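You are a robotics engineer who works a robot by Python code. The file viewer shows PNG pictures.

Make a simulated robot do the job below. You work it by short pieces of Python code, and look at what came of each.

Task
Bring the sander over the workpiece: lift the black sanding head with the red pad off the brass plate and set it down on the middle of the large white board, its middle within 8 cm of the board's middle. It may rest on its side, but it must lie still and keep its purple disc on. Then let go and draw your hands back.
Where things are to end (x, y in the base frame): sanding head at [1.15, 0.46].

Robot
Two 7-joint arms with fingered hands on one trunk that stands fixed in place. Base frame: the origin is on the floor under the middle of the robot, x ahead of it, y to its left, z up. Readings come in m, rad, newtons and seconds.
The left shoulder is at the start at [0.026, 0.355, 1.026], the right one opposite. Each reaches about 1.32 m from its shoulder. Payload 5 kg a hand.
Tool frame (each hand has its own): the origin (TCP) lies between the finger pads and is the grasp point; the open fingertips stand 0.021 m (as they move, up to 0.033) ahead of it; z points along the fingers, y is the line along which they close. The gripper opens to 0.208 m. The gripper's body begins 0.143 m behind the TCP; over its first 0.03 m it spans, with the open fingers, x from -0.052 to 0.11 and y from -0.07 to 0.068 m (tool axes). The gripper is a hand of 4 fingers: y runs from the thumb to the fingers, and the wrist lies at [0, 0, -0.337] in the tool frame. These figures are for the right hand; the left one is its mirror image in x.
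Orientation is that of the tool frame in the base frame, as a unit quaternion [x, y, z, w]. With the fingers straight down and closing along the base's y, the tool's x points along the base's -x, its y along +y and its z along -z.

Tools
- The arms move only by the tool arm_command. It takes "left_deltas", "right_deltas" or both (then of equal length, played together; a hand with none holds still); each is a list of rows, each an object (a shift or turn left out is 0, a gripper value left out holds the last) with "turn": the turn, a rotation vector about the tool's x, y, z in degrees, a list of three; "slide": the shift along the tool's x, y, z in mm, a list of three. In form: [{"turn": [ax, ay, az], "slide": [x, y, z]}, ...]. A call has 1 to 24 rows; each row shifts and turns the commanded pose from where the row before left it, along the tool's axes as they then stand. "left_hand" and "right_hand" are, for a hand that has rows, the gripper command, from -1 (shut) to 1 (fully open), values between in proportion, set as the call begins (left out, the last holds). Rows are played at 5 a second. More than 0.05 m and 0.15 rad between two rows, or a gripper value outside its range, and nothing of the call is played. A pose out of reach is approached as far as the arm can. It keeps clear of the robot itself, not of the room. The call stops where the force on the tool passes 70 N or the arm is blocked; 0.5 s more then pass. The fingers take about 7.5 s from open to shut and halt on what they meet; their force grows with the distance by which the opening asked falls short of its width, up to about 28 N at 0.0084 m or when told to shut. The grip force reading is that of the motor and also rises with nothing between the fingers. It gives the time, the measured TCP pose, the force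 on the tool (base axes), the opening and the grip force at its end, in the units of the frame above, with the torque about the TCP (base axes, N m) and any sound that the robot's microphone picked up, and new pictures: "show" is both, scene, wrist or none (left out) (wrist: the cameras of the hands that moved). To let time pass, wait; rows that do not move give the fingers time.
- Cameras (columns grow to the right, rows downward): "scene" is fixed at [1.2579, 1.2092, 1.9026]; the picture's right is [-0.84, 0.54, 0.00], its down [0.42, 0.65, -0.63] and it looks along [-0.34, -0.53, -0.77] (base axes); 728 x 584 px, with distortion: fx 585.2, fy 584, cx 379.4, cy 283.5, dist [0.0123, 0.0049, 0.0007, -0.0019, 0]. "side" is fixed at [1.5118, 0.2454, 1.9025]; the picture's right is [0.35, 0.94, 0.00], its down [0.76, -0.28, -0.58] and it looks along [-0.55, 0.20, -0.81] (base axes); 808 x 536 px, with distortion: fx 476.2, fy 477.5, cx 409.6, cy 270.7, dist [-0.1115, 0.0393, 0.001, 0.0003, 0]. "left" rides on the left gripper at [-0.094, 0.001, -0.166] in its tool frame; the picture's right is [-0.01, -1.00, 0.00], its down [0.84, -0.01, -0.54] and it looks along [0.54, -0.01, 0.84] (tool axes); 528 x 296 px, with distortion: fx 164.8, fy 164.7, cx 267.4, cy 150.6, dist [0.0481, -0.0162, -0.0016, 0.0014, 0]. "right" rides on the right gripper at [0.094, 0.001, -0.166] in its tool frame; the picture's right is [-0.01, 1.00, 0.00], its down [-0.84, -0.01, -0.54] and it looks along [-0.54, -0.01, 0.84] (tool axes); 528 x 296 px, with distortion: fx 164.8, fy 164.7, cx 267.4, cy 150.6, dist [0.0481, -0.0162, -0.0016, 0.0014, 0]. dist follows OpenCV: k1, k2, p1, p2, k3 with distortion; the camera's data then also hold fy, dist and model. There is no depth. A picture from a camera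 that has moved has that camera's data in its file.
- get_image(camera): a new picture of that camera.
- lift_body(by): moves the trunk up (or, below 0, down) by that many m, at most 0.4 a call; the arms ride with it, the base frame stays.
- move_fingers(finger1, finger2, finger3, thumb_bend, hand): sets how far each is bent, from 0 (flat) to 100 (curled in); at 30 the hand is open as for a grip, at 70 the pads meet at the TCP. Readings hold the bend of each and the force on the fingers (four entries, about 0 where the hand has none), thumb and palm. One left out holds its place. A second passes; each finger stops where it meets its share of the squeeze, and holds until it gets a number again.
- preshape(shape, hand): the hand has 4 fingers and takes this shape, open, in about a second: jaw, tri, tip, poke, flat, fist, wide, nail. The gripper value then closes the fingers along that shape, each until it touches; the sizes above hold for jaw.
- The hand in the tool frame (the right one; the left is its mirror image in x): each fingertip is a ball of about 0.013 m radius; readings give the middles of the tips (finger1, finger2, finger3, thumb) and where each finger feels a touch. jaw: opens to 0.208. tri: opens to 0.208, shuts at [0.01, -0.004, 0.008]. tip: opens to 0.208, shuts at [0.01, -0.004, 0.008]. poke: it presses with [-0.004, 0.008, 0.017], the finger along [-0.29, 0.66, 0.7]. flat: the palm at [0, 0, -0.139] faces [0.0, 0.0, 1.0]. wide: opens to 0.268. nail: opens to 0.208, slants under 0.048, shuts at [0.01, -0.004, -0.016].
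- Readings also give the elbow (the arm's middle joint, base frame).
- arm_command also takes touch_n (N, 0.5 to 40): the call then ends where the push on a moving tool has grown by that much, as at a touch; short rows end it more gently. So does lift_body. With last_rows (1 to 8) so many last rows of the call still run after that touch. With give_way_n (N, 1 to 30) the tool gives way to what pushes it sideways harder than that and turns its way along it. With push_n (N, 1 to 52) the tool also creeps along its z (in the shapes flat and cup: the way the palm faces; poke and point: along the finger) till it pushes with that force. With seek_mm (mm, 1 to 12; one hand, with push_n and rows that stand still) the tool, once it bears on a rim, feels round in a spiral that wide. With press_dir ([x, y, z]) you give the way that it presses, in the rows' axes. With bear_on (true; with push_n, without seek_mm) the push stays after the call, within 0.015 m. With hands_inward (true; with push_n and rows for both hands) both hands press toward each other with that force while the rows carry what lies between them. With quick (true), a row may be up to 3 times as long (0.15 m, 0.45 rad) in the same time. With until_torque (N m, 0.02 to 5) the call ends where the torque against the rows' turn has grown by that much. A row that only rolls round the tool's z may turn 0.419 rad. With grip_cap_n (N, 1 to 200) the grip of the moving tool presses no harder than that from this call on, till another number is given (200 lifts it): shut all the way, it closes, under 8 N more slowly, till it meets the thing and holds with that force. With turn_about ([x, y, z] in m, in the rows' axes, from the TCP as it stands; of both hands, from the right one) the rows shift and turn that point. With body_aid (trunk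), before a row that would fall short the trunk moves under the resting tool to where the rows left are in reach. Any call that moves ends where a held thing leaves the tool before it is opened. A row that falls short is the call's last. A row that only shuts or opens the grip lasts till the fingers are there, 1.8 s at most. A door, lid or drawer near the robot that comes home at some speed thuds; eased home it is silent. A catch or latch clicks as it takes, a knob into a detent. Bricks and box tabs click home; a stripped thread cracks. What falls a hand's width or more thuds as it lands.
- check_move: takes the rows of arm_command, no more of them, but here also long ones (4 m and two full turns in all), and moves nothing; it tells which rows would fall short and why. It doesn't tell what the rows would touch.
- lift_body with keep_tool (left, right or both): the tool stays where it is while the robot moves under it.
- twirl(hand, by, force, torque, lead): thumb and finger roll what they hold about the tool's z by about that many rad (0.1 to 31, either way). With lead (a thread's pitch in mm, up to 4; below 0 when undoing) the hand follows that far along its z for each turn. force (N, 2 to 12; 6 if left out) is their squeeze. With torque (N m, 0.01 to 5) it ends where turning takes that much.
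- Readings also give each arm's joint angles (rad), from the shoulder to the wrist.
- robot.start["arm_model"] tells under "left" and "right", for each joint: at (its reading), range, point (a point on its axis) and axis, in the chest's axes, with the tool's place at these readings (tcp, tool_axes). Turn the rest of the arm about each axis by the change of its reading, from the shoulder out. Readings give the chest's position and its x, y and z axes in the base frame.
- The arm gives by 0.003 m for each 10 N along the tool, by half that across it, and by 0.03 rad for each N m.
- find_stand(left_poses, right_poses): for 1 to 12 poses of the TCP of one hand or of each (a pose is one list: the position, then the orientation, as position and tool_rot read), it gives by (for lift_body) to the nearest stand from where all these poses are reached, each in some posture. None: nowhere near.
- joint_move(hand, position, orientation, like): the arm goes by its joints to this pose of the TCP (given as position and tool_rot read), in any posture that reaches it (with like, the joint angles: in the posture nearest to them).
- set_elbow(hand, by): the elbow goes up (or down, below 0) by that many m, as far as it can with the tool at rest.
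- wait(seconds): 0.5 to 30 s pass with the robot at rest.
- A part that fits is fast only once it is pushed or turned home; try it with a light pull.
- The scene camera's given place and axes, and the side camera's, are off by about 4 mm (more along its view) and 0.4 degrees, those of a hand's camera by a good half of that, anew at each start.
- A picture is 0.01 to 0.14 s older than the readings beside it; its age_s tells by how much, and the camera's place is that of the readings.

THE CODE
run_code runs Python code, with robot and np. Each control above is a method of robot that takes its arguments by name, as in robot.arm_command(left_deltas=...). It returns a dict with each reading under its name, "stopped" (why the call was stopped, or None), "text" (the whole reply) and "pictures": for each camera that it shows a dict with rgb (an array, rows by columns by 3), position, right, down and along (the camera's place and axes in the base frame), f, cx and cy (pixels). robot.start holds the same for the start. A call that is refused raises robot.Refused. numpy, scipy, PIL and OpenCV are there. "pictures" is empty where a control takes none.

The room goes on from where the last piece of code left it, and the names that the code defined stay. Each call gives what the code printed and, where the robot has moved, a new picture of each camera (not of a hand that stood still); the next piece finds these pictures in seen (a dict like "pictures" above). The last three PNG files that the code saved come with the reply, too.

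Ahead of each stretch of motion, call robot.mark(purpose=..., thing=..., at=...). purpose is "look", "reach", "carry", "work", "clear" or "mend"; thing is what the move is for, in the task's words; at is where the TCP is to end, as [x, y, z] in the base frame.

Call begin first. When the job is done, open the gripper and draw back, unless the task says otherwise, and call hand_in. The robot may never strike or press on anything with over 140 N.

Request:
begin()

```text
The code runs in /workdir/runs/start0.
clock: 0.0
left_position: [0.4238, 0.7291, 1.1051]
left_tool_rot: [-0.32, 0.947, 0.0, -0.001]
left_force: [-0.3, 0.2, 0.4]
left_wrist_torque: [0.0, 0.01, -0.02]
left_grip_width: 0.2077
left_finger_force: 0.0
left_shape: jaw
left_bend: [30.0, 30.0, 30.0, 30.0]
left_finger forces: [0.0, 0.1, 0.1, 0.0, 0.0, 0.0]
left_fingertips: [[-0.0283, 0.1171, 0.008], [0.0291, 0.117, 0.0085], [0.028, -0.1175, 0.0075], [-0.0282, -0.1174, 0.0074]]
left_joint angles: [0.321, 2.075, 0.129, 1.749, -0.986, 1.885, -0.689]
left_elbow: [-0.0119, 0.7969, 1.278]
right_position: [0.4493, 0.1291, 1.1335]
right_tool_rot: [-0.319, 0.948, 0.0, 0.001]
right_force: [0.1, 0.5, -0.8]
right_wrist_torque: [-0.01, 0.0, 0.02]
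right_grip_width: 0.2078
right_finger_force: 0.0
right_shape: jaw
right_bend: [30.0, 30.0, 30.0, 30.0]
right_finger forces: [0.0, 0.0, 0.0, 0.0, 0.0, 0.0]
right_fingertips: [[0.0291, 0.1163, 0.0089], [-0.0294, 0.1163, 0.0089], [-0.0291, -0.1158, 0.0085], [0.0292, -0.1172, 0.0081]]
right_joint angles: [2.292, 0.019, -1.433, 1.457, -0.883, 1.761, 2.478]
right_elbow: [0.4147, -0.3266, 1.3553]
trunk travel left (down, up): [-0.405, 0.216]
chest position: [0.0063, -0.0012, 1.0271]
chest axes: [[0.9997, 0.0, -0.0245], [0.0, 1.0, 0.0], [0.0245, 0.0, 0.9997]]
at 0 s; pictures: scene, right, left, side
```

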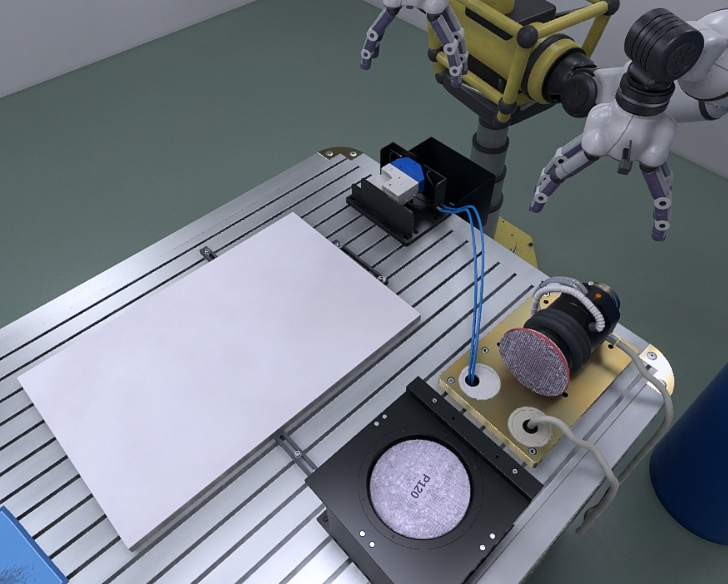

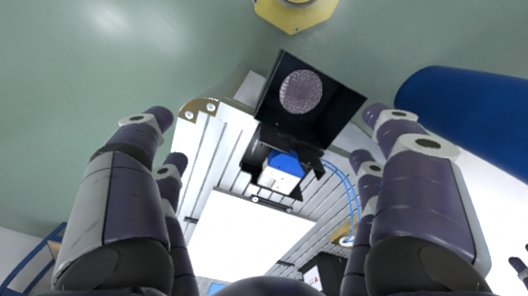

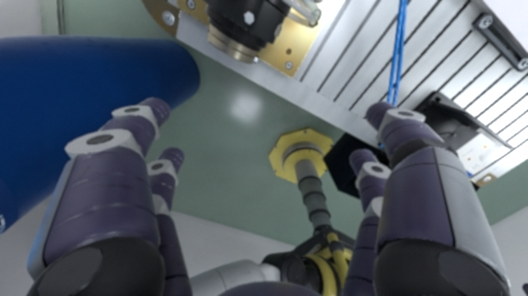

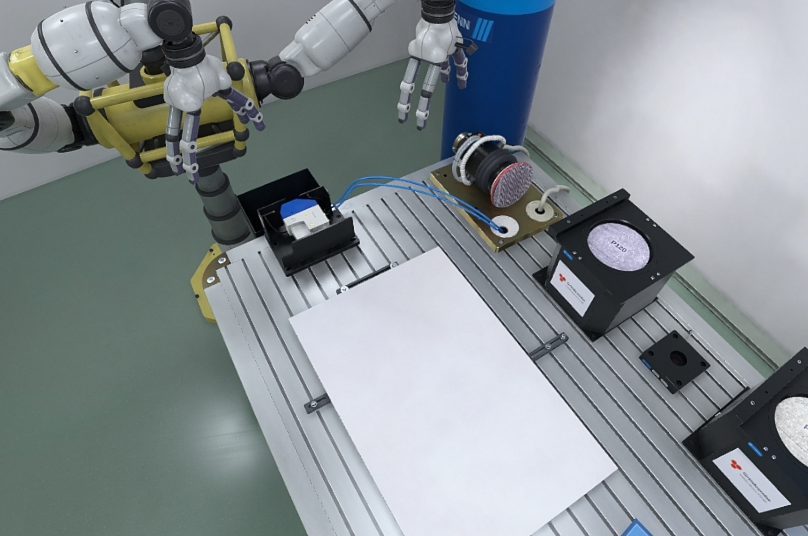

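```python
import cv2, pickle
from PIL import Image
print(robot.start.keys())
P=robot.start['pictures']
for k,v in P.items():
    print(k,{a:b for a,b in v.items() if a!='rgb'})
def crop(p,box,s,name,grid=10):
    im=Image.fromarray(p['rgb']).crop(box)
    im=im.resize((im.width*s,im.height*s),Image.BICUBIC)
    a=np.array(im)
    for x in range((box[0]//grid+1)*grid,box[2],grid):
        X=int((x-box[0]+.5)*s); cv2.line(a,(X,0),(X,8),(255,255,0),1)
        if x%(2*grid)==0: cv2.putText(a,str(x),(X-12,22),0,0.4,(255,255,0),1)
    for y in range((box[1]//grid+1)*grid,box[3],grid):
        Y=int((y-box[1]+.5)*s); cv2.line(a,(0,Y),(8,Y),(255,255,0),1)
        if y%(2*grid)==0: cv2.putText(a,str(y),(10,Y+4),0,0.4,(255,255,0),1)
    Image.fromarray(a).save(name)
crop(P['scene'],(470,250,690,470),5,'a.png')
crop(P['side'],(420,110,590,260),6,'b.png')
crop(P['left'],(130,0,380,120),5,'c.png')
print(robot.start['arm_model'])
```

```text
dict_keys(['stopped', 'text', 'clock', 'left_position', 'left_tool_rot', 'left_force', 'left_wrist_torque', 'left_grip_width', 'left_finger_force', 'left_shape', 'left_bend', 'left_finger forces', 'left_fingertips', 'left_joint angles', 'left_elbow', 'right_position', 'right_tool_rot', 'right_force', 'right_wrist_torque', 'right_grip_width', 'right_finger_force', 'right_shape', 'right_bend', 'right_finger forces', 'right_fingertips', 'right_joint angles', 'right_elbow', 'trunk travel left (down, up)', 'chest position', 'chest axes', 'pictures', 'arm_model'])
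scene {'position': array([1.2579, 1.2092, 1.9026]), 'right': array([-0.8395,  0.5433,  0.    ]), 'down': array([ 0.4208,  0.6502, -0.6326]), 'along': array([-0.3437, -0.5311, -0.7745]), 'f': 585.2, 'cx': 379.4, 'cy': 283.5, 'fy': 584.0, 'dist': array([ 0.0123,  0.0049,  0.0007, -0.0019,  0.    ]), 'model': 'radial', 'age_s': 0.101}
right {'position': array([0.3744, 0.0741, 1.2977]), 'right': array([-0.5955,  0.8033,  0.0009]), 'down': array([0.6768, 0.5011, 0.5393]), 'along': array([ 0.4327,  0.3218, -0.8421]), 'f': 164.8, 'cx': 267.4, 'cy': 150.6, 'fy': 164.7, 'dist': array([ 0.0481, -0.0162, -0.0016,  0.0014,  0.    ]), 'model': 'radial', 'age_s': 0.043}
left {'position': array([0.4975, 0.7878, 1.2706]), 'right': array([ 6.179e-01, -7.862e-01, -6.000e-04]), 'down': array([-0.6623, -0.5208,  0.5386]), 'along': array([-0.4239, -0.3324, -0.8425]), 'f': 164.8, 'cx': 267.4, 'cy': 150.6, 'fy': 164.7, 'dist': array([ 0.0481, -0.0162, -0.0016,  0.0014,  0.    ]), 'model': 'radial', 'age_s': 0.04}
side {'position': array([1.5118, 0.2454, 1.9025]), 'right': array([0.35  , 0.9367, 0.    ]), 'down': array([ 0.7601, -0.284 , -0.5845]), 'along': array([-0.5475,  0.2046, -0.8114]), 'f': 476.2, 'cx': 409.6, 'cy': 270.7, 'fy': 477.5, 'dist': array([-0.1115,  0.0393,  0.001 ,  0.0003,  0.    ]), 'model': 'radial', 'age_s': 0.049}
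{'left': {'at': [0.32184, 2.07537, 0.12846, 1.74917, -0.98524, 1.8853, -0.6901], 'range': [[-1.15192, 2.96706], [-0.40143, 2.56563], [-2.56563, 2.56563], [0.03491, 2.51327], [-2.86234, 2.86234], [-2.00713, 2.00713], [-3.00197, 3.00197]], 'point': [[0.02, 0.2686, 0.0], [0.02, 0.3553, 0.0], [-0.0034, 0.4892, 0.0701], [-0.0243, 0.7991, 0.2493], [0.1143, 0.7982, 0.3189], [0.408, 0.729, 0.4251], [0.4094, 0.729, 0.3701]], 'axis': [[0.0, -1.0, 0.0], [0.9487, 0.0, 0.3163], [0.1529, -0.8753, -0.4587], [0.3961, 0.4795, -0.7831], [-0.9182, 0.2163, -0.332], [0.2274, 0.9738, 0.0056], [-0.0246, 0.0, 0.9997]], 'slides': [False, False, False, False, False, False, False], 'tcp': [0.4163, 0.729, 0.088], 'tool_axes': [[-0.7951, -0.6061, -0.0195], [-0.606, 0.7954, -0.0149], [0.0246, 0.0, -0.9997]]}, 'right': {'at': [2.29092, 0.01868, -1.43239, 1.45787, -0.88279, 1.76121, 2.47784], 'range': [[-1.15192, 2.96706], [-0.40143, 2.56563], [-2.56563, 2.56563], [0.03491, 2.51327], [-2.86234, 2.86234], [-2.00713, 2.00713], [-3.00197, 3.00197]], 'point': [[0.02, -0.2686, 0.0], [0.02, -0.3553, 0.0], [0.1349, -0.3582, 0.1008], [0.4002, -0.328, 0.3403], [0.4295, -0.185, 0.3927], [0.4321, 0.1291, 0.4533], [0.4334, 0.129, 0.3983]], 'axis': [[0.0, -1.0, 0.0], [0.6594, 0.0, -0.7518], [0.7516, -0.0186, 0.6593], [-0.6551, -0.1379, 0.7429], [0.0081, 0.9819, 0.1894], [-0.9996, 0.0129, -0.0242], [0.0242, -0.0002, -0.9997]], 'slides': [False, False, False, False, False, False, False], 'tcp': [0.4403, 0.129, 0.1162], 'tool_axes': [[-0.7953, -0.6059, -0.0192], [-0.6057, 0.7956, -0.0148], [0.0242, -0.0002, -0.9997]]}}
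at 0 s; pictures: a.png, b.png, c.png
```

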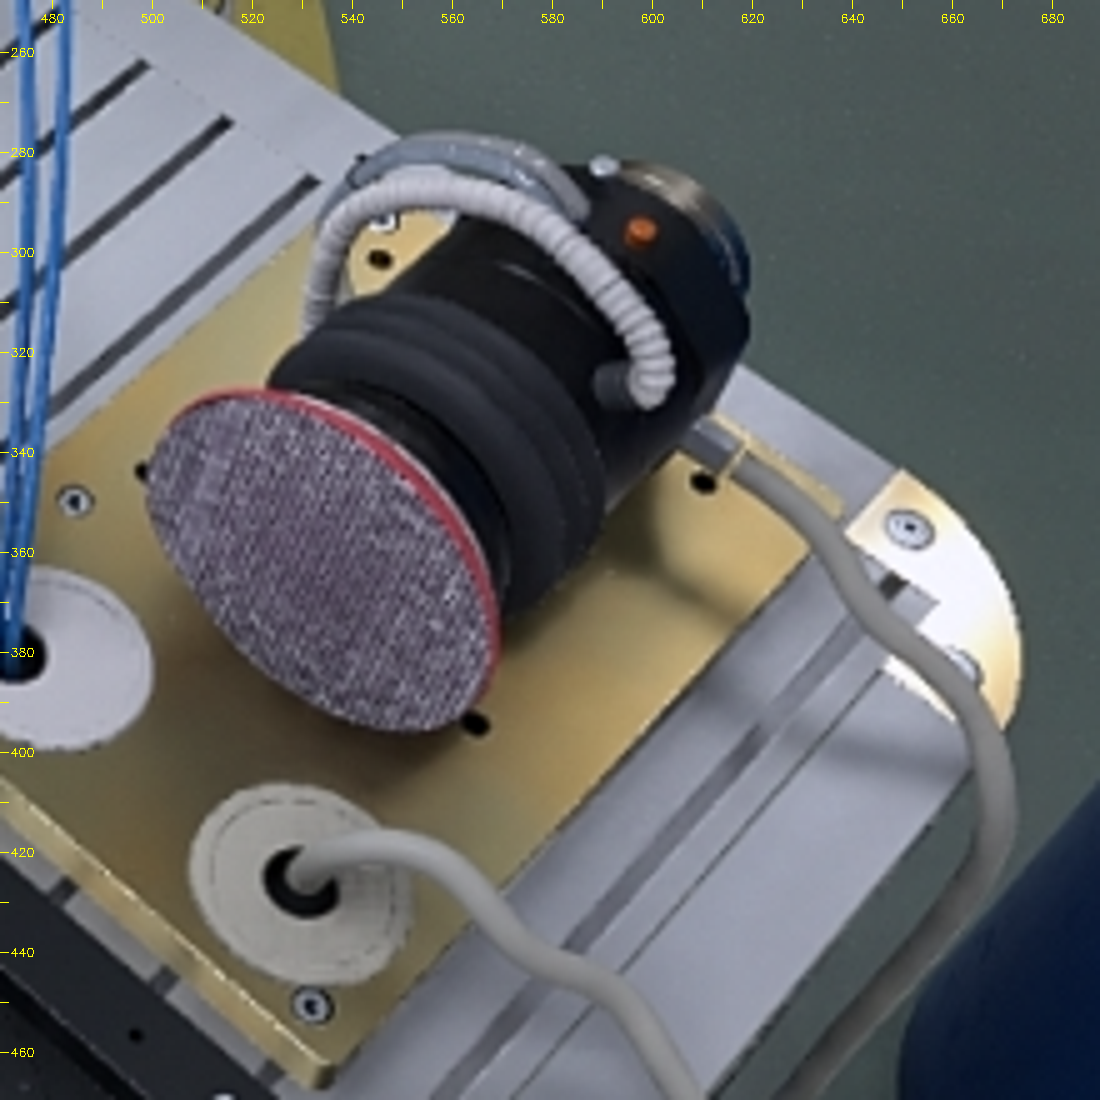

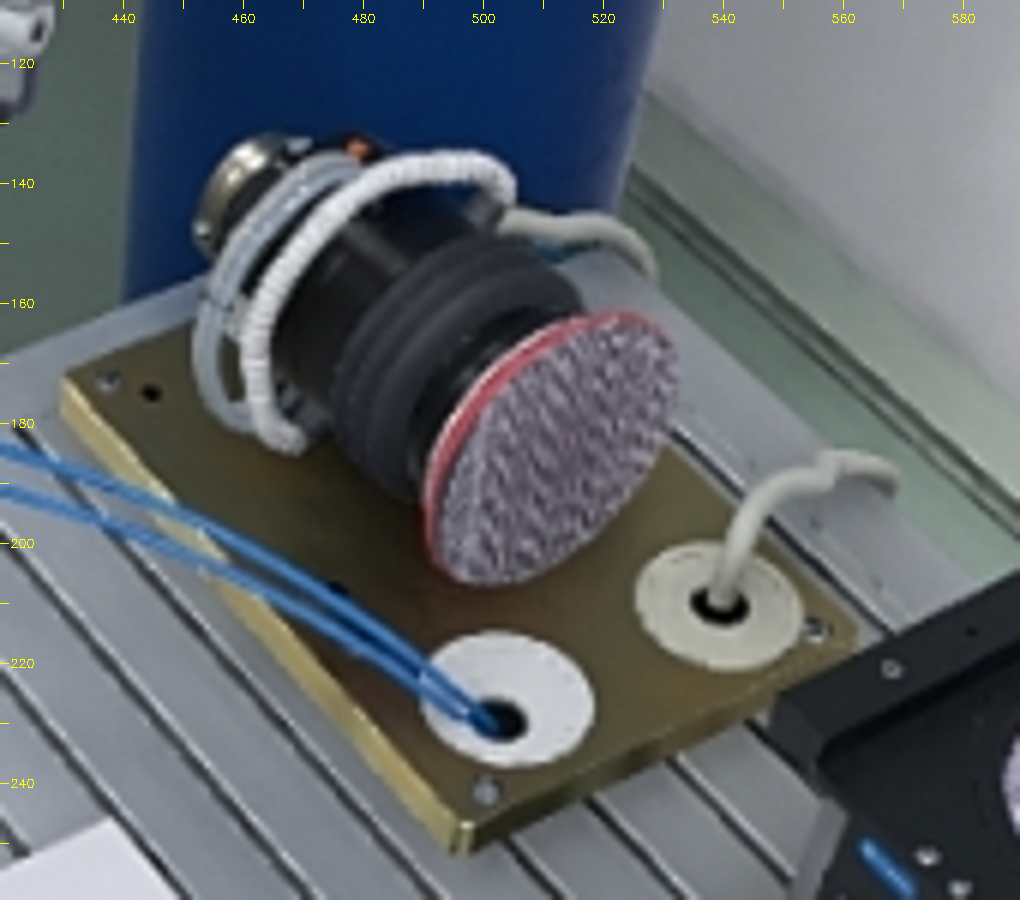

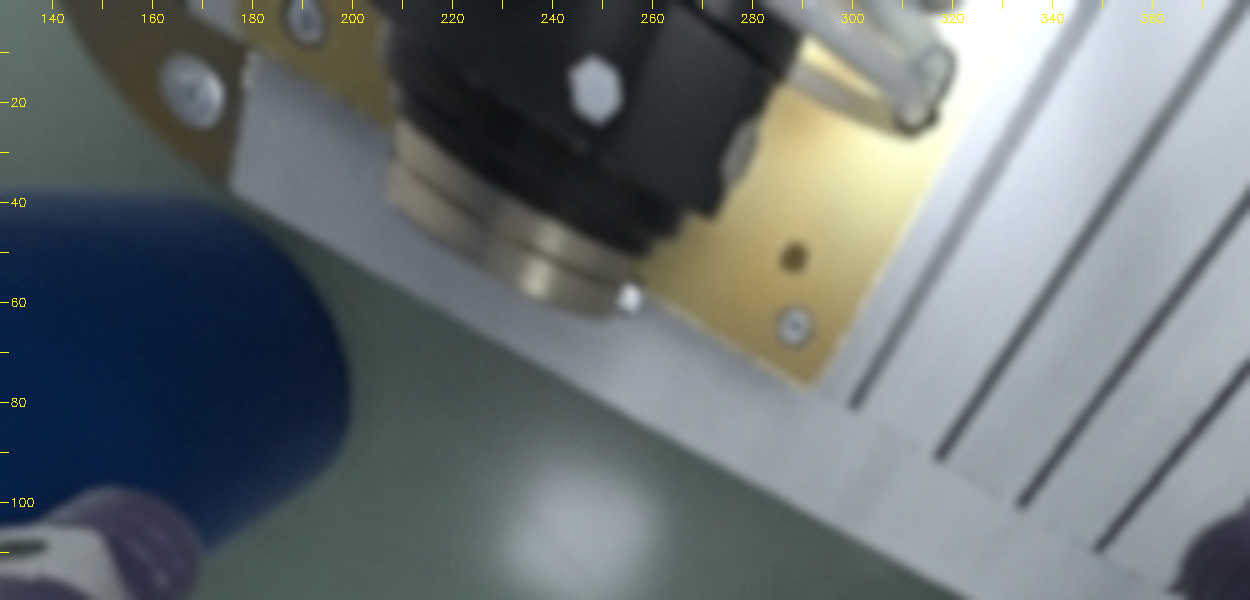

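```python
def ray(p,uv):
    K=np.array([[p['f'],0,p['cx']],[0,p.get('fy',p['f']),p['cy']],[0,0,1]])
    n=cv2.undistortPoints(np.array([[uv]],float),K,np.array(p['dist'],float))[0,0]
    d=n[0]*p['right']+n[1]*p['down']+p['along']
    return np.array(p['position']),d/np.linalg.norm(d)
def proj(p,X):
    X=np.atleast_2d(X)-p['position']
    c=np.stack([X@p['right'],X@p['down'],X@p['along']],1)
    K=np.array([[p['f'],0,p['cx']],[0,p.get('fy',p['f']),p['cy']],[0,0,1]])
    return cv2.projectPoints(c,np.zeros(3),np.zeros(3),K,np.array(p['dist'],float))[0][:,0]
def tri(*obs):
    A=np.zeros((3,3));b=np.zeros(3);R=[]
    for p,uv in obs:
        o,d=ray(p,uv);M=np.eye(3)-np.outer(d,d);A+=M;b+=M@o;R.append((o,M))
    X=np.linalg.solve(A,b)
    return X.round(4),[round(float(np.linalg.norm(M@(X-o))),4) for o,M in R]
def onz(p,uv,z):
    o,d=ray(p,uv);return (o+d*(z-o[2])/d[2]).round(4)
S,D,L=P['scene'],P['side'],P['left']
print('orange',tri((S,(597.5,295.5)),(D,(479,134))))
print('bolt',tri((S,(590,282.5)),(D,(469,133.5)),(L,(248.5,17.5))))
print('grommet grey',tri((S,(530,426)),(D,(539.5,210.5))))
print('grommet blue',tri((S,(472,381)),(D,(502.5,229.5))))
print('screw',tri((S,(532,450.5)),(D,(555,214.5))))
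print('hole',tri((S,(545.5,301.3)),(D,(444.7,175)),(L,(288.3,51))))
print('screw',tri((S,(546,293)),(D,(437.5,173)),(L,(288.3,65))))
print('white hose end',tri((S,(600,327)),(D,(503,143))))
for n,a,b in [('c1',(293,212),(290,319)),('c2',(420,316),(439,247)),('c3',(132,548),(618,468))]:
    print(n,tri((S,a),(D,b)))
crop(S,(520,300,728,560),4,'a.png')
crop(S,(0,180,440,584),2,'b.png',20)
crop(D,(260,150,720,536),2,'c.png',20)
```

```text
orange (array([0.5067, 0.8444, 0.9962]), [0.0041, 0.0041])
bolt (array([0.502 , 0.8174, 1.0036]), [0.0032, 0.0063, 0.0055])
grommet grey (array([0.7436, 0.9479, 0.8645]), [0.003, 0.003])
grommet blue (array([0.7728, 0.8096, 0.8629]), [0.0047, 0.0047])
screw (array([0.772 , 0.9859, 0.8616]), [0.0034, 0.0034])
hole (array([0.5117, 0.7424, 0.8678]), [0.0033, 0.0063, 0.0039])
screw (array([0.4932, 0.7251, 0.8659]), [0.003, 0.0057, 0.0038])
white hose end (array([0.5565, 0.8994, 0.9886]), [0.0013, 0.0013])
c1 (array([0.8477, 0.1728, 0.8598]), [0.0041, 0.0041])
c2 (array([0.7634, 0.6156, 0.8558]), [0.0048, 0.0048])
c3 (array([1.4512, 0.7472, 0.8551]), [0.0016, 0.0016])
at 0 s; pictures: a.png, b.png, c.png
```

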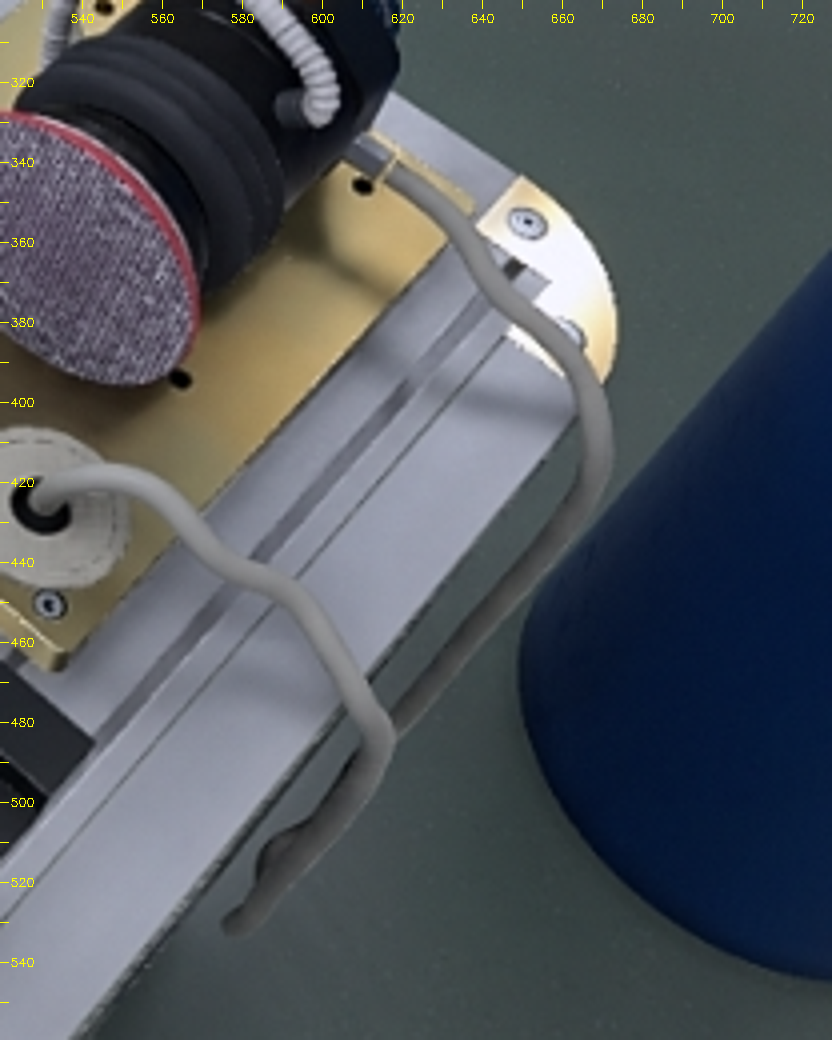

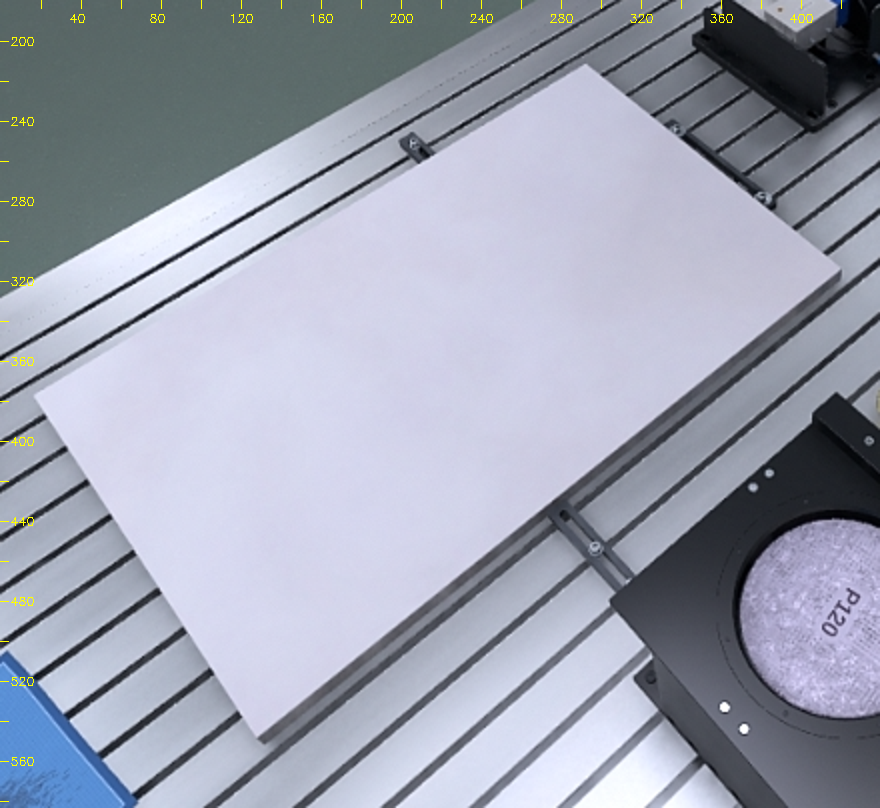

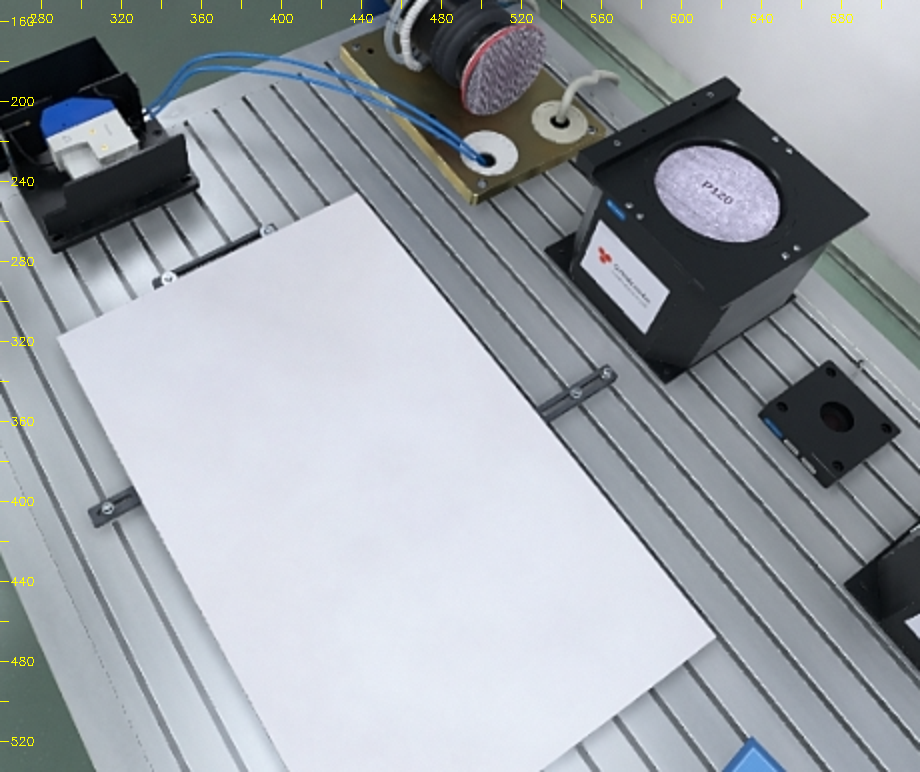

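```python
from scipy.optimize import least_squares
from scipy.spatial.transform import Rotation as Rot
def cs(pts,box,s): return [(x/s-.5+box[0],y/s-.5+box[1]) for x,y in pts]
obs=[dict(S=(597.5,295.5),D=(479,134)),dict(S=(590,282.5),D=(469,133.5),L=(248.5,17.5)),
dict(S=(530,426),D=(539.5,210.5)),dict(S=(532,450.5),D=(555,214.5)),dict(S=(545.5,301.3),D=(444.7,175),L=(288.3,51)),
dict(S=(546,293),D=(437.5,173),L=(288.3,65)),dict(S=(291.7,211.5),D=(288.5,318.5)),dict(S=(420,315),D=(438,246)),dict(S=(130,548.5),D=(617.5,467.5)),
dict(S=(297,453),D=(547.5,346)),dict(S=(206,251),D=(313.5,403.5)),dict(S=(337.5,244),D=(343.5,288.5)),dict(S=(381,278),D=(394,264.5))]
C0=dict(S=S,D=D,L=L)
def adj(p,x):
    R=Rot.from_rotvec(x[3:]).as_matrix();q=dict(p)
    q['position']=p['position']+x[:3]
    for k in('right','down','along'):q[k]=R@p[k]
    return q
X0=np.array([tri(*[(C0[k],v) for k,v in o.items()])[0] for o in obs])
def res(x):
    C={k:adj(C0[k],x[6*i:6*i+6]) for i,k in enumerate('SDL')}
    r=[]
    for o,X in zip(obs,x[18:].reshape(-1,3)):
        for k,v in o.items(): r+=list((proj(C[k],X)[0]-v)/.6)
    sg=np.array([.004]*3+[.007]*3)
    r+=list(x[:6]/sg)+list(x[6:12]/sg)+list(x[12:18]/sg/.55)
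    return np.array(r)
sol=least_squares(res,np.r_[np.zeros(18),X0.ravel()],x_scale=.01)
print(sol.x[:18].reshape(3,6).round(4),sol.cost);print(sol.x[18:].reshape(-1,3).round(4))
cal=sol.x[:18].reshape(3,6)
S2,D2,L2=[adj(C0[k],cal[i]) for i,k in enumerate('SDL')]
eS=cs([(146,492),(160,445),(200,410),(250,402),(310,420),(370,457),(430,515),(470,580),(487,645),(475,700),(440,728),(390,733),(330,712),(260,667),(200,605),(160,545)],(470,250),5)
eD=cs([(437,530),(445,470),(480,410),(530,360),(580,326),(630,315),(665,335),(680,380),(665,440),(625,500),(570,555),(520,582),(480,586),(450,570)],(420,110),6)
def axis(a,e): return np.array([np.cos(a)*np.cos(e),np.sin(a)*np.cos(e),np.sin(e)])
def rc(x):
    n=axis(x[3],x[4]);r=[]
    for p,E in((S2,eS),(D2,eD)):
        for uv in E:
            o,d=ray(p,uv);Q=o+d*((x[:3]-o)@n)/(d@n);r.append(np.linalg.norm(Q-x[:3])-x[5])
    return r
f=least_squares(rc,[.7,.87,.94,.2,0,.075]);print(f.x.round(4),np.std(f.fun))
padc=f.x[:3];ax=axis(*f.x[3:5])
print('box corners',tri((S2,(305,480)),(D2,(622,302))),tri((S2,(417,376.5)),(D2,(547,226))),tri((S2,(543,485)),(D2,(623,188))))
print('board',[onz(S2,u,.856) for u in [(291.7,211.5),(420,315),(130,548.5),(17,378)]])
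```

```text
[[ 0.0004  0.0012  0.0027 -0.0036  0.0024 -0.0052]
 [-0.0006  0.0021 -0.0013  0.0053  0.0002 -0.0027]
 [ 0.0001 -0.001  -0.0004 -0.0003 -0.      0.    ]] 2.779148849312386
[[0.5112 0.8496 1.0061]
 [0.5033 0.8205 1.0107]
 [0.7474 0.9511 0.877 ]
 [0.7761 0.9887 0.8742]
 [0.5131 0.746  0.8767]
 [0.4949 0.729  0.8755]
 [0.8491 0.1788 0.874 ]
 [0.7641 0.6195 0.8689]
 [1.4495 0.7477 0.8696]
 [1.1404 0.7516 0.8659]
 [1.0828 0.1835 0.8693]
 [0.8063 0.334  0.8669]
 [0.7783 0.4835 0.8677]]
[0.6929 0.8753 0.9522 0.1958 0.0748 0.0749] 0.0014432699063530213
box corners (array([1.1705, 0.8737, 1.0428]), [0.0004, 0.0004]) (array([0.929 , 0.8237, 1.0498]), [0.0011, 0.0011]) (array([0.8856, 1.0764, 1.0569]), [0.0012, 0.0012])
board [array([0.8419, 0.1608, 0.856 ]), array([0.7589, 0.6125, 0.856 ]), array([1.4518, 0.7416, 0.856 ]), array([1.5377, 0.2922, 0.856 ])]
at 0 s; pictures: none, as the robot has not moved
```

```python
st=robot.start
def tips(r,h):
    R=Rot.from_quat(r[h+'_tool_rot']).as_matrix();return np.array(r[h+'_position'])+np.array(r[h+'_fingertips'])@R.T
def over(p,box,s,name,curves=(),balls=()):
    crop(p,box,s,name);a=np.array(Image.open(name))
    T=lambda X:((proj(p,X)-box[:2]+.5)*s)
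    for c in curves: cv2.polylines(a,[T(c).round().astype(np.int32)],False,(0,255,0),1,cv2.LINE_AA)
    for X,r in balls:
        u=T(X)[0];cv2.circle(a,tuple(u.round().astype(int)),int(r*p['f']*s/((X-p['position'])@p['along'])),(0,255,0),1,cv2.LINE_AA)
    Image.fromarray(a).save(name)
B=[(t,.013) for h in('left','right') for t in tips(st,h)]
over(S2,(340,20,700,260),4,'a.png',balls=B)
over(D2,(150,60,490,200),4,'b.png',balls=B)
print(proj(S2,[b[0] for b in B]).round(1),proj(D2,[b[0] for b in B]).round(1))
```

```text
[[657.2 232.4]
 [658.4 213.1]
 [540.2 187. ]
 [535.5 204.5]
 [461.5  68.4]
 [455.4  80.6]
 [365.6  63.1]
 [373.   51.5]] [[459.6  83.5]
 [442.9  77.8]
 [401.4 117.2]
 [418.8 123.9]
 [242.2 118.6]
 [257.9 125.4]
 [191.8 177. ]
 [175.6 168.8]]
at 0 s; pictures: a.png, b.png
```

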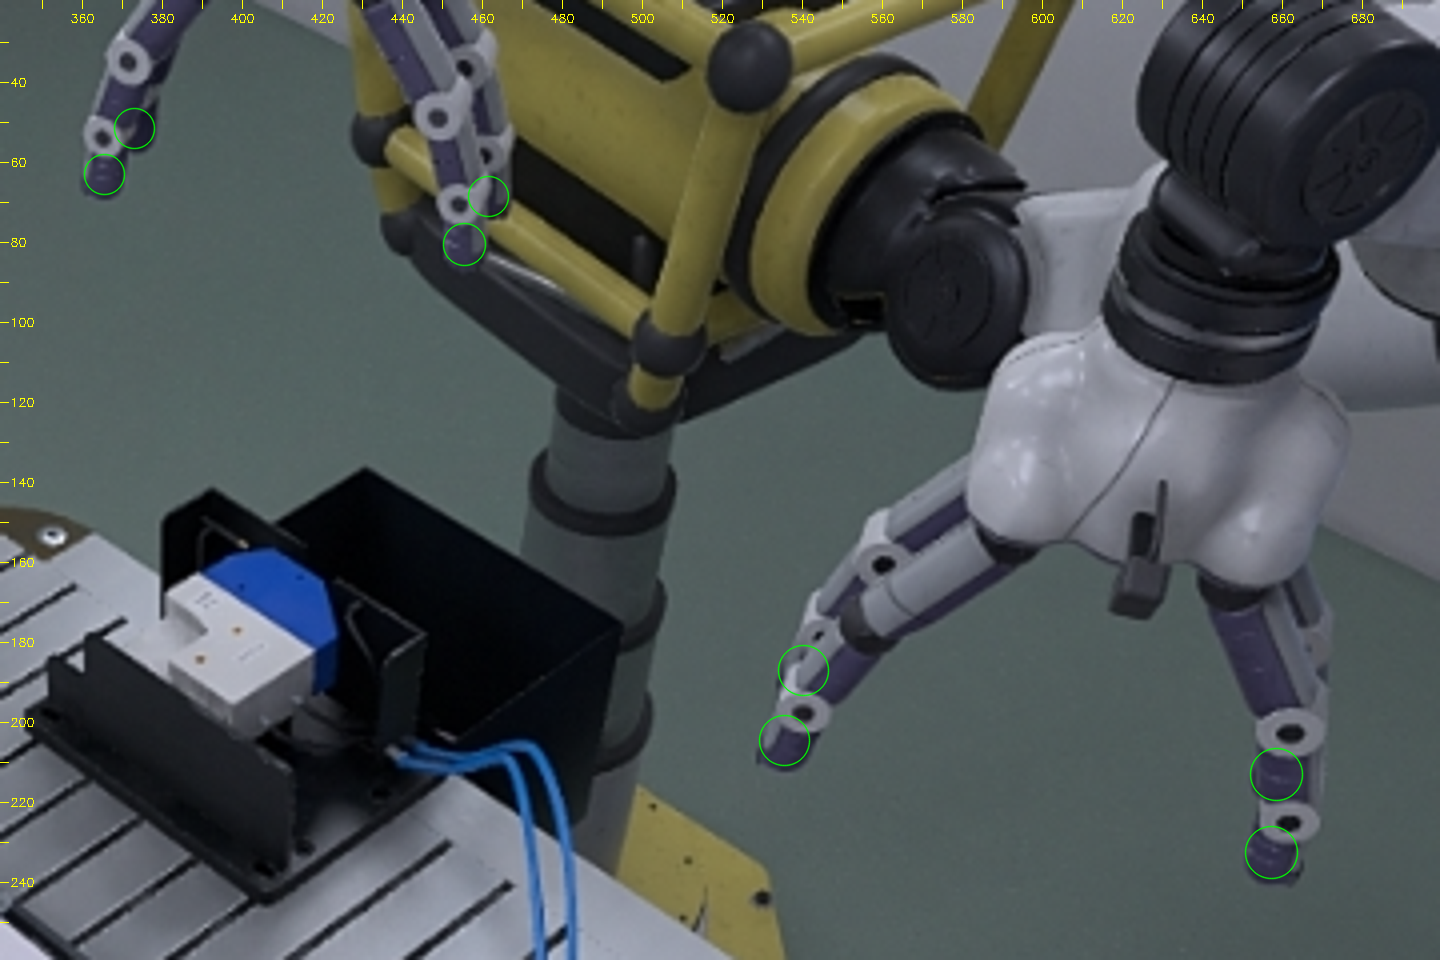

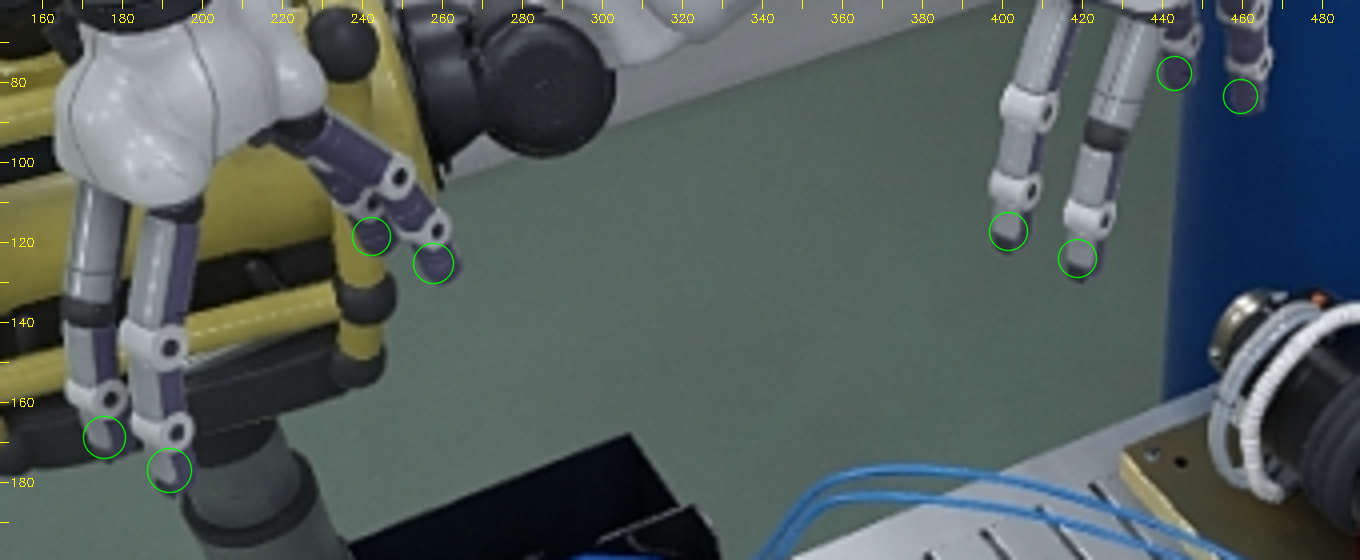

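```python
def frame(a):
    l=np.cross([0,0,1],a);l/=np.linalg.norm(l);return l,np.cross(a,l)
def ring(c,a,s,r):
    l,u=frame(a);t=np.linspace(0,2*np.pi,80)[:,None]
    return c-a*s+r*(np.cos(t)*l+np.sin(t)*u)
ax0=axis(.196,0.03)
l,u=frame(ax0)
def loc(X): d=np.array(X)-padc;return np.array([-d@ax0,d@l,d@u]).round(4)
print('orange',loc([0.5112,0.8496,1.0061]),'bolt',loc([0.5033,0.8205,1.0107]))
for n,a,b in[('hose end',(600,327),(503,143)),('hose stub',(591,326),(499,146)),('plug',(616.5,341),(503,146))]:
    t=tri((S2,a),(D2,b));print(n,t,loc(t[0]))
R_=[(0,.075),(.055,.07),(.095,.07),(.16,.058),(.205,.058),(.245,.04)]
cv=[ring(padc,ax0,s,r) for s,r in R_]
over(S2,(480,260,650,410),6,'a.png',cv);over(D2,(430,115,560,225),8,'b.png',cv);over(L2,(170,0,340,90),6,'c.png',cv[-3:])
```

```text
orange [0.1815 0.0102 0.0593] bolt [ 0.1948 -0.0168  0.0643]
hose end (array([0.5611, 0.904 , 0.999 ]), [0.0021, 0.0021]) [0.1222 0.0539 0.0504]
hose stub (array([0.5663, 0.89  , 0.993 ]), [0.0002, 0.0002]) [0.12   0.0391 0.0444]
plug (array([0.5256, 0.9301, 0.9541]), [0.0029, 0.0029]) [0.1533 0.0864 0.0065]
at 0 s; pictures: a.png, b.png, c.png
```

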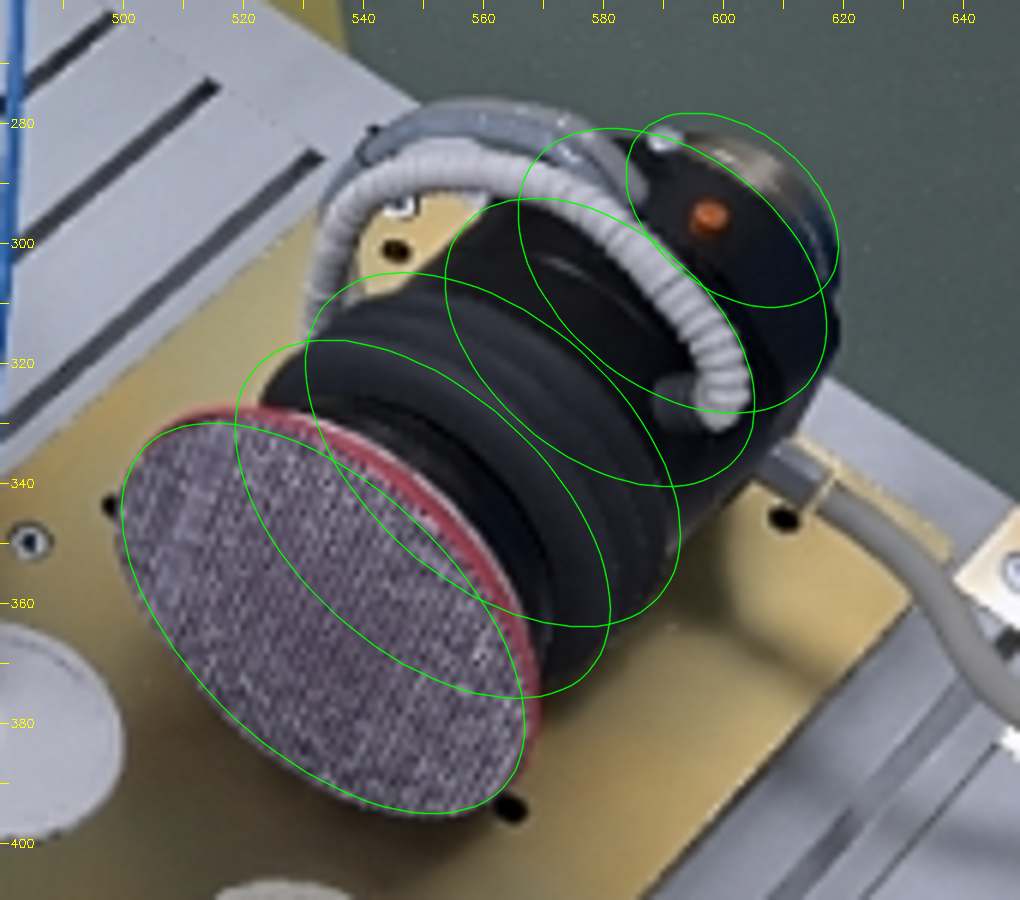

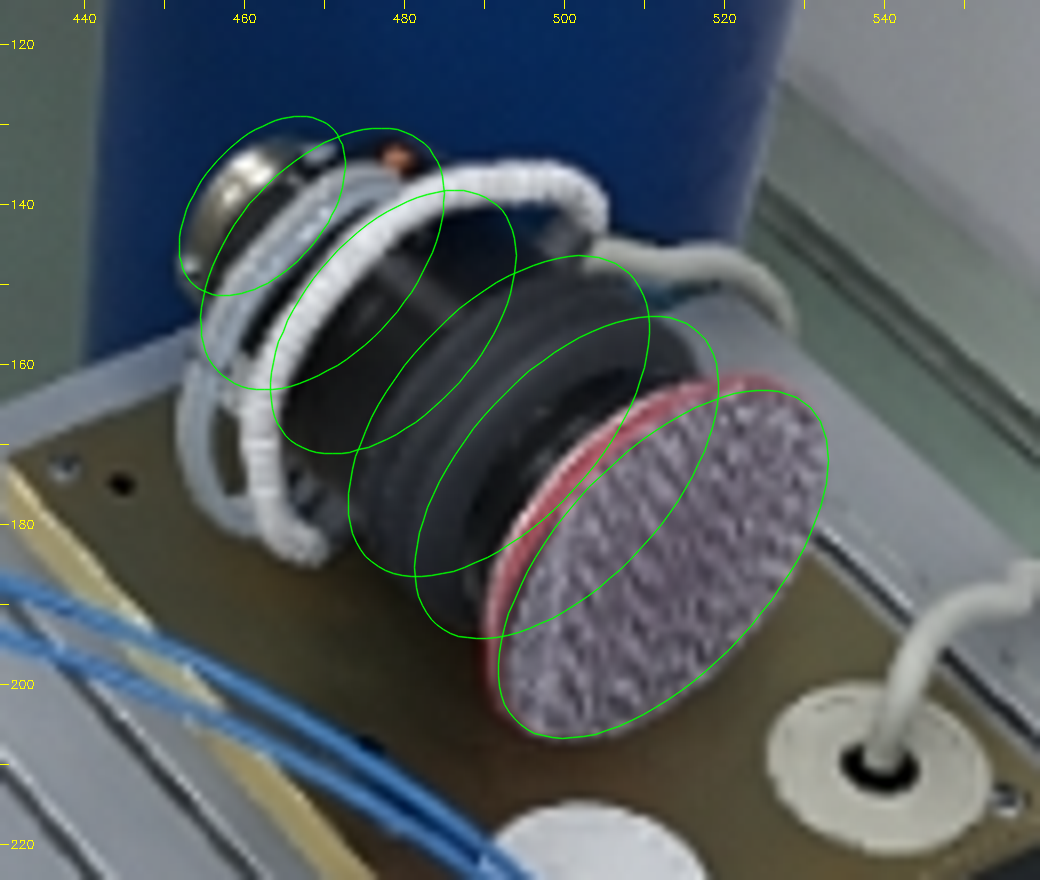

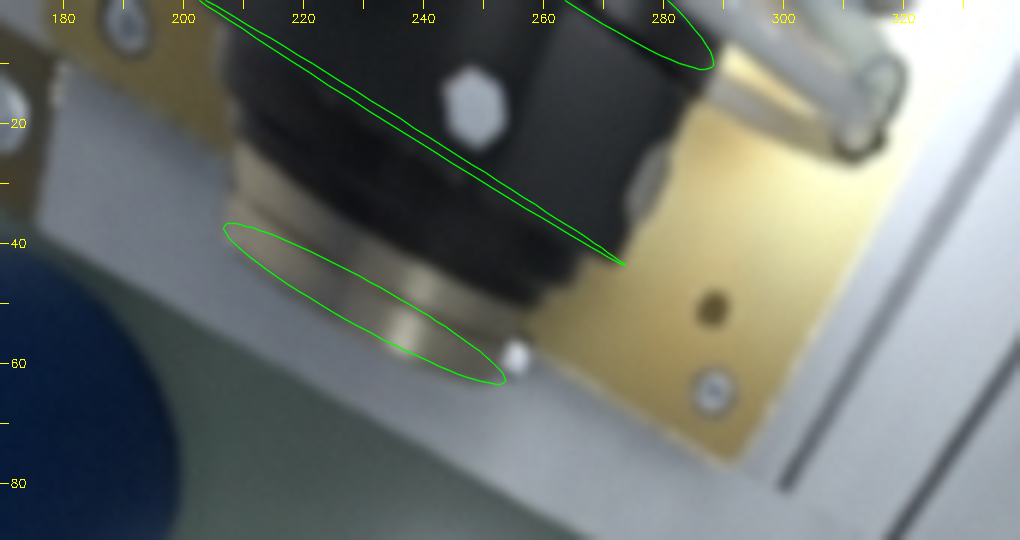

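```python
from scipy.interpolate import splprep,splev
def dens(p,n=200):
    t,_=splprep(np.array(p).T,s=0,k=min(3,len(p)-1));return np.array(splev(np.linspace(0,1,n),t)).T
def match(pa,A,pb,B,n=14):
    A=dens(A,80);B=dens(B,80)
    RA=[ray(pa,a) for a in A];RB=[ray(pb,b) for b in B]
    Cst=np.array([[abs((ob-oa)@np.cross(da,db))/np.linalg.norm(np.cross(da,db)) for ob,db in RB] for oa,da in RA])
    G=np.full((81,81),1e9);G[0,0]=0
    for i in range(80):
        for j in range(80): G[i+1,j+1]=Cst[i,j]+min(G[i,j],G[i,j+1]+.001,G[i+1,j]+.001)
    i=j=80;path=[]
    while i>0 and j>0:
        path.append((i-1,j-1));k=np.argmin([G[i-1,j-1],G[i-1,j]+.001,G[i,j-1]+.001]);i,j=[(i-1,j-1),(i-1,j),(i,j-1)][k]
    path=path[::-1]
    return [tri((pa,A[path[k][0]]),(pb,B[path[k][1]])) for k in np.linspace(0,len(path)-1,n).astype(int)]
wS=cs([(722,410),(720,350),(660,275),(590,205),(500,165),(420,170),(355,210),(328,270),(320,330)],(480,260),6)
wD=cs([(590,235),(575,190),(510,177),(430,195),(360,240),(295,320),(262,400),(262,470),(280,530)],(430,115),8)
for X,e in match(S2,wS,D2,wD):print('white',loc(X),e)
gS=cs([(635,195),(600,150),(545,120),(480,110),(410,125),(355,170),(325,215)],(480,260),6)
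gD=cs([(400,180),(365,178),(315,205),(260,260),(215,330),(192,410),(205,480)],(430,115),8)
for X,e in match(S2,gS,D2,gD,9):print('clear',loc(X),e)
bS=[(442,207),(458,208),(472,206),(480,220),(483,250),(482,290),(478,335),(473,378)]
bD=[(335,205),(345,193),(355,181),(375,176.5),(405,179),(440,191),(475,210),(500,228)]
for X,e in match(S2,bS,D2,bD,9):print('blue',X,e)
print('table edge',[onz(S2,q,.85) for q in[(663,404),(612,467),(537,558),(650,344),(617,323)]])
for q in [(640,368),(665,395),(670,418),(640,455),(616,484),(577,530)]:
    o,d=ray(S2,q);print(q,[ (o+d*((np.array([.6,y,0])-o)@l)/(d@l)).round(3) for y in(1.06,1.08,1.1)])
```

```text
white [0.1215 0.0543 0.0481] [0.0026, 0.0026]
white [0.1251 0.049  0.0651] [0.0002, 0.0002]
white [0.1292 0.0352 0.0735] [0.0001, 0.0001]
white [0.1289 0.0189 0.0804] [0.0002, 0.0002]
white [0.1336 0.0013 0.0814] [0.0002, 0.0002]
white [ 0.1361 -0.0164  0.0811] [0.0007, 0.0007]
white [ 0.1307 -0.0327  0.0844] [0.0005, 0.0005]
white [ 0.1327 -0.0464  0.0761] [0.0002, 0.0002]
white [ 0.1348 -0.0596  0.0629] [0.0003, 0.0003]
white [ 0.135  -0.0713  0.0478] [0.0004, 0.0004]
white [ 0.1342 -0.0805  0.0304] [0.0006, 0.0006]
white [ 0.1309 -0.0854  0.0101] [0.0003, 0.0003]
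white [ 0.1274 -0.0832 -0.0144] [0.0002, 0.0002]
white [ 0.1231 -0.0782 -0.0359] [0.002, 0.002]
clear [ 0.1585 -0.0077  0.0718] [0.0008, 0.0008]
clear [ 0.1692 -0.0243  0.069 ] [0.0006, 0.0006]
clear [ 0.1534 -0.0381  0.085 ] [0.0009, 0.0009]
clear [ 0.1525 -0.055   0.0794] [0.0, 0.0]
clear [ 0.1562 -0.07    0.0639] [0.0002, 0.0002]
clear [ 0.1566 -0.0839  0.0463] [0.0, 0.0]
clear [ 0.1566 -0.0932  0.0265] [0.0001, 0.0001]
clear [ 0.153  -0.0991  0.0029] [0.0003, 0.0003]
clear [ 0.1453 -0.1    -0.0141] [0.005, 0.005]
blue [0.5322 0.3888 0.8917] [0.0001, 0.0001]
blue [0.5058 0.4449 0.9258] [0.0005, 0.0005]
blue [0.5276 0.5121 0.9602] [0.0011, 0.0011]
blue [0.5706 0.5776 0.9698] [0.0007, 0.0007]
blue [0.6169 0.6369 0.9633] [0.0007, 0.0007]
blue [0.6588 0.6879 0.9469] [0.0011, 0.0011]
blue [0.7016 0.7343 0.9285] [0.0009, 0.0009]
blue [0.7357 0.7726 0.9034] [0.001, 0.001]
blue [0.7694 0.8093 0.8752] [0.0013, 0.0013]
table edge [array([0.4791, 1.0535, 0.85  ]), array([0.6626, 1.0882, 0.85  ]), array([0.8878, 1.1289, 0.85  ]), array([0.387 , 0.9429, 0.85  ]), array([0.4039, 0.8656, 0.85  ])]
(640, 368) [array([1.056, 1.151, 1.64 ]), array([1.262, 1.211, 1.91 ]), array([1.467, 1.272, 2.179])]
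(665, 395) [array([-0.396,  0.862, -0.28 ]), array([1.285, 1.216, 1.941]), array([2.966, 1.57 , 4.161])]
(670, 418) [array([1.915, 1.321, 2.81 ]), array([1.248, 1.209, 1.891]), array([0.58 , 1.096, 0.971])]
(640, 455) [array([1.879, 1.314, 2.901]), array([1.248, 1.209, 1.889]), array([0.618, 1.104, 0.877])]
(616, 484) [array([1.868, 1.312, 3.02 ]), array([1.248, 1.209, 1.887]), array([0.629, 1.106, 0.755])]
(577, 530) [array([1.898, 1.318, 3.373]), array([1.248, 1.209, 1.882]), array([0.598, 1.1  , 0.39 ])]
at 0 s; pictures: none, as the robot has not moved
```

```python
def Rtool(yaw,pitch=0,roll=0):
    R0=np.array([[-1,0,0],[0,1,0],[0,0,-1.]]).T
    return (Rot.from_euler('z',yaw,degrees=True)*Rot.from_euler('x',roll,degrees=True)*Rot.from_euler('y',-pitch,degrees=True)).as_matrix()@R0
def pose(p,R): return [float(v) for v in list(p)+list(Rot.from_matrix(R).as_quat())]
for x in(1.10,1.15,1.19):
  for pit in(0,10,20,30,40):
    r=robot.find_stand(left_poses=[pose([x,.46,.925],Rtool(11,pit))])
    print(x,pit,r['text'][:250])
```

```text
1.1 0 by: None
1.1 10 by: None
1.1 20 by: None
1.1 30 by: 0.1
1.1 40 by: 0.0
1.15 0 by: None
1.15 10 by: None
1.15 20 by: None
1.15 30 by: None
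1.15 40 by: 0.0
1.19 0 by: None
1.19 10 by: None
1.19 20 by: None
1.19 30 by: None
1.19 40 by: None
at 0 s; pictures: scene, side
```

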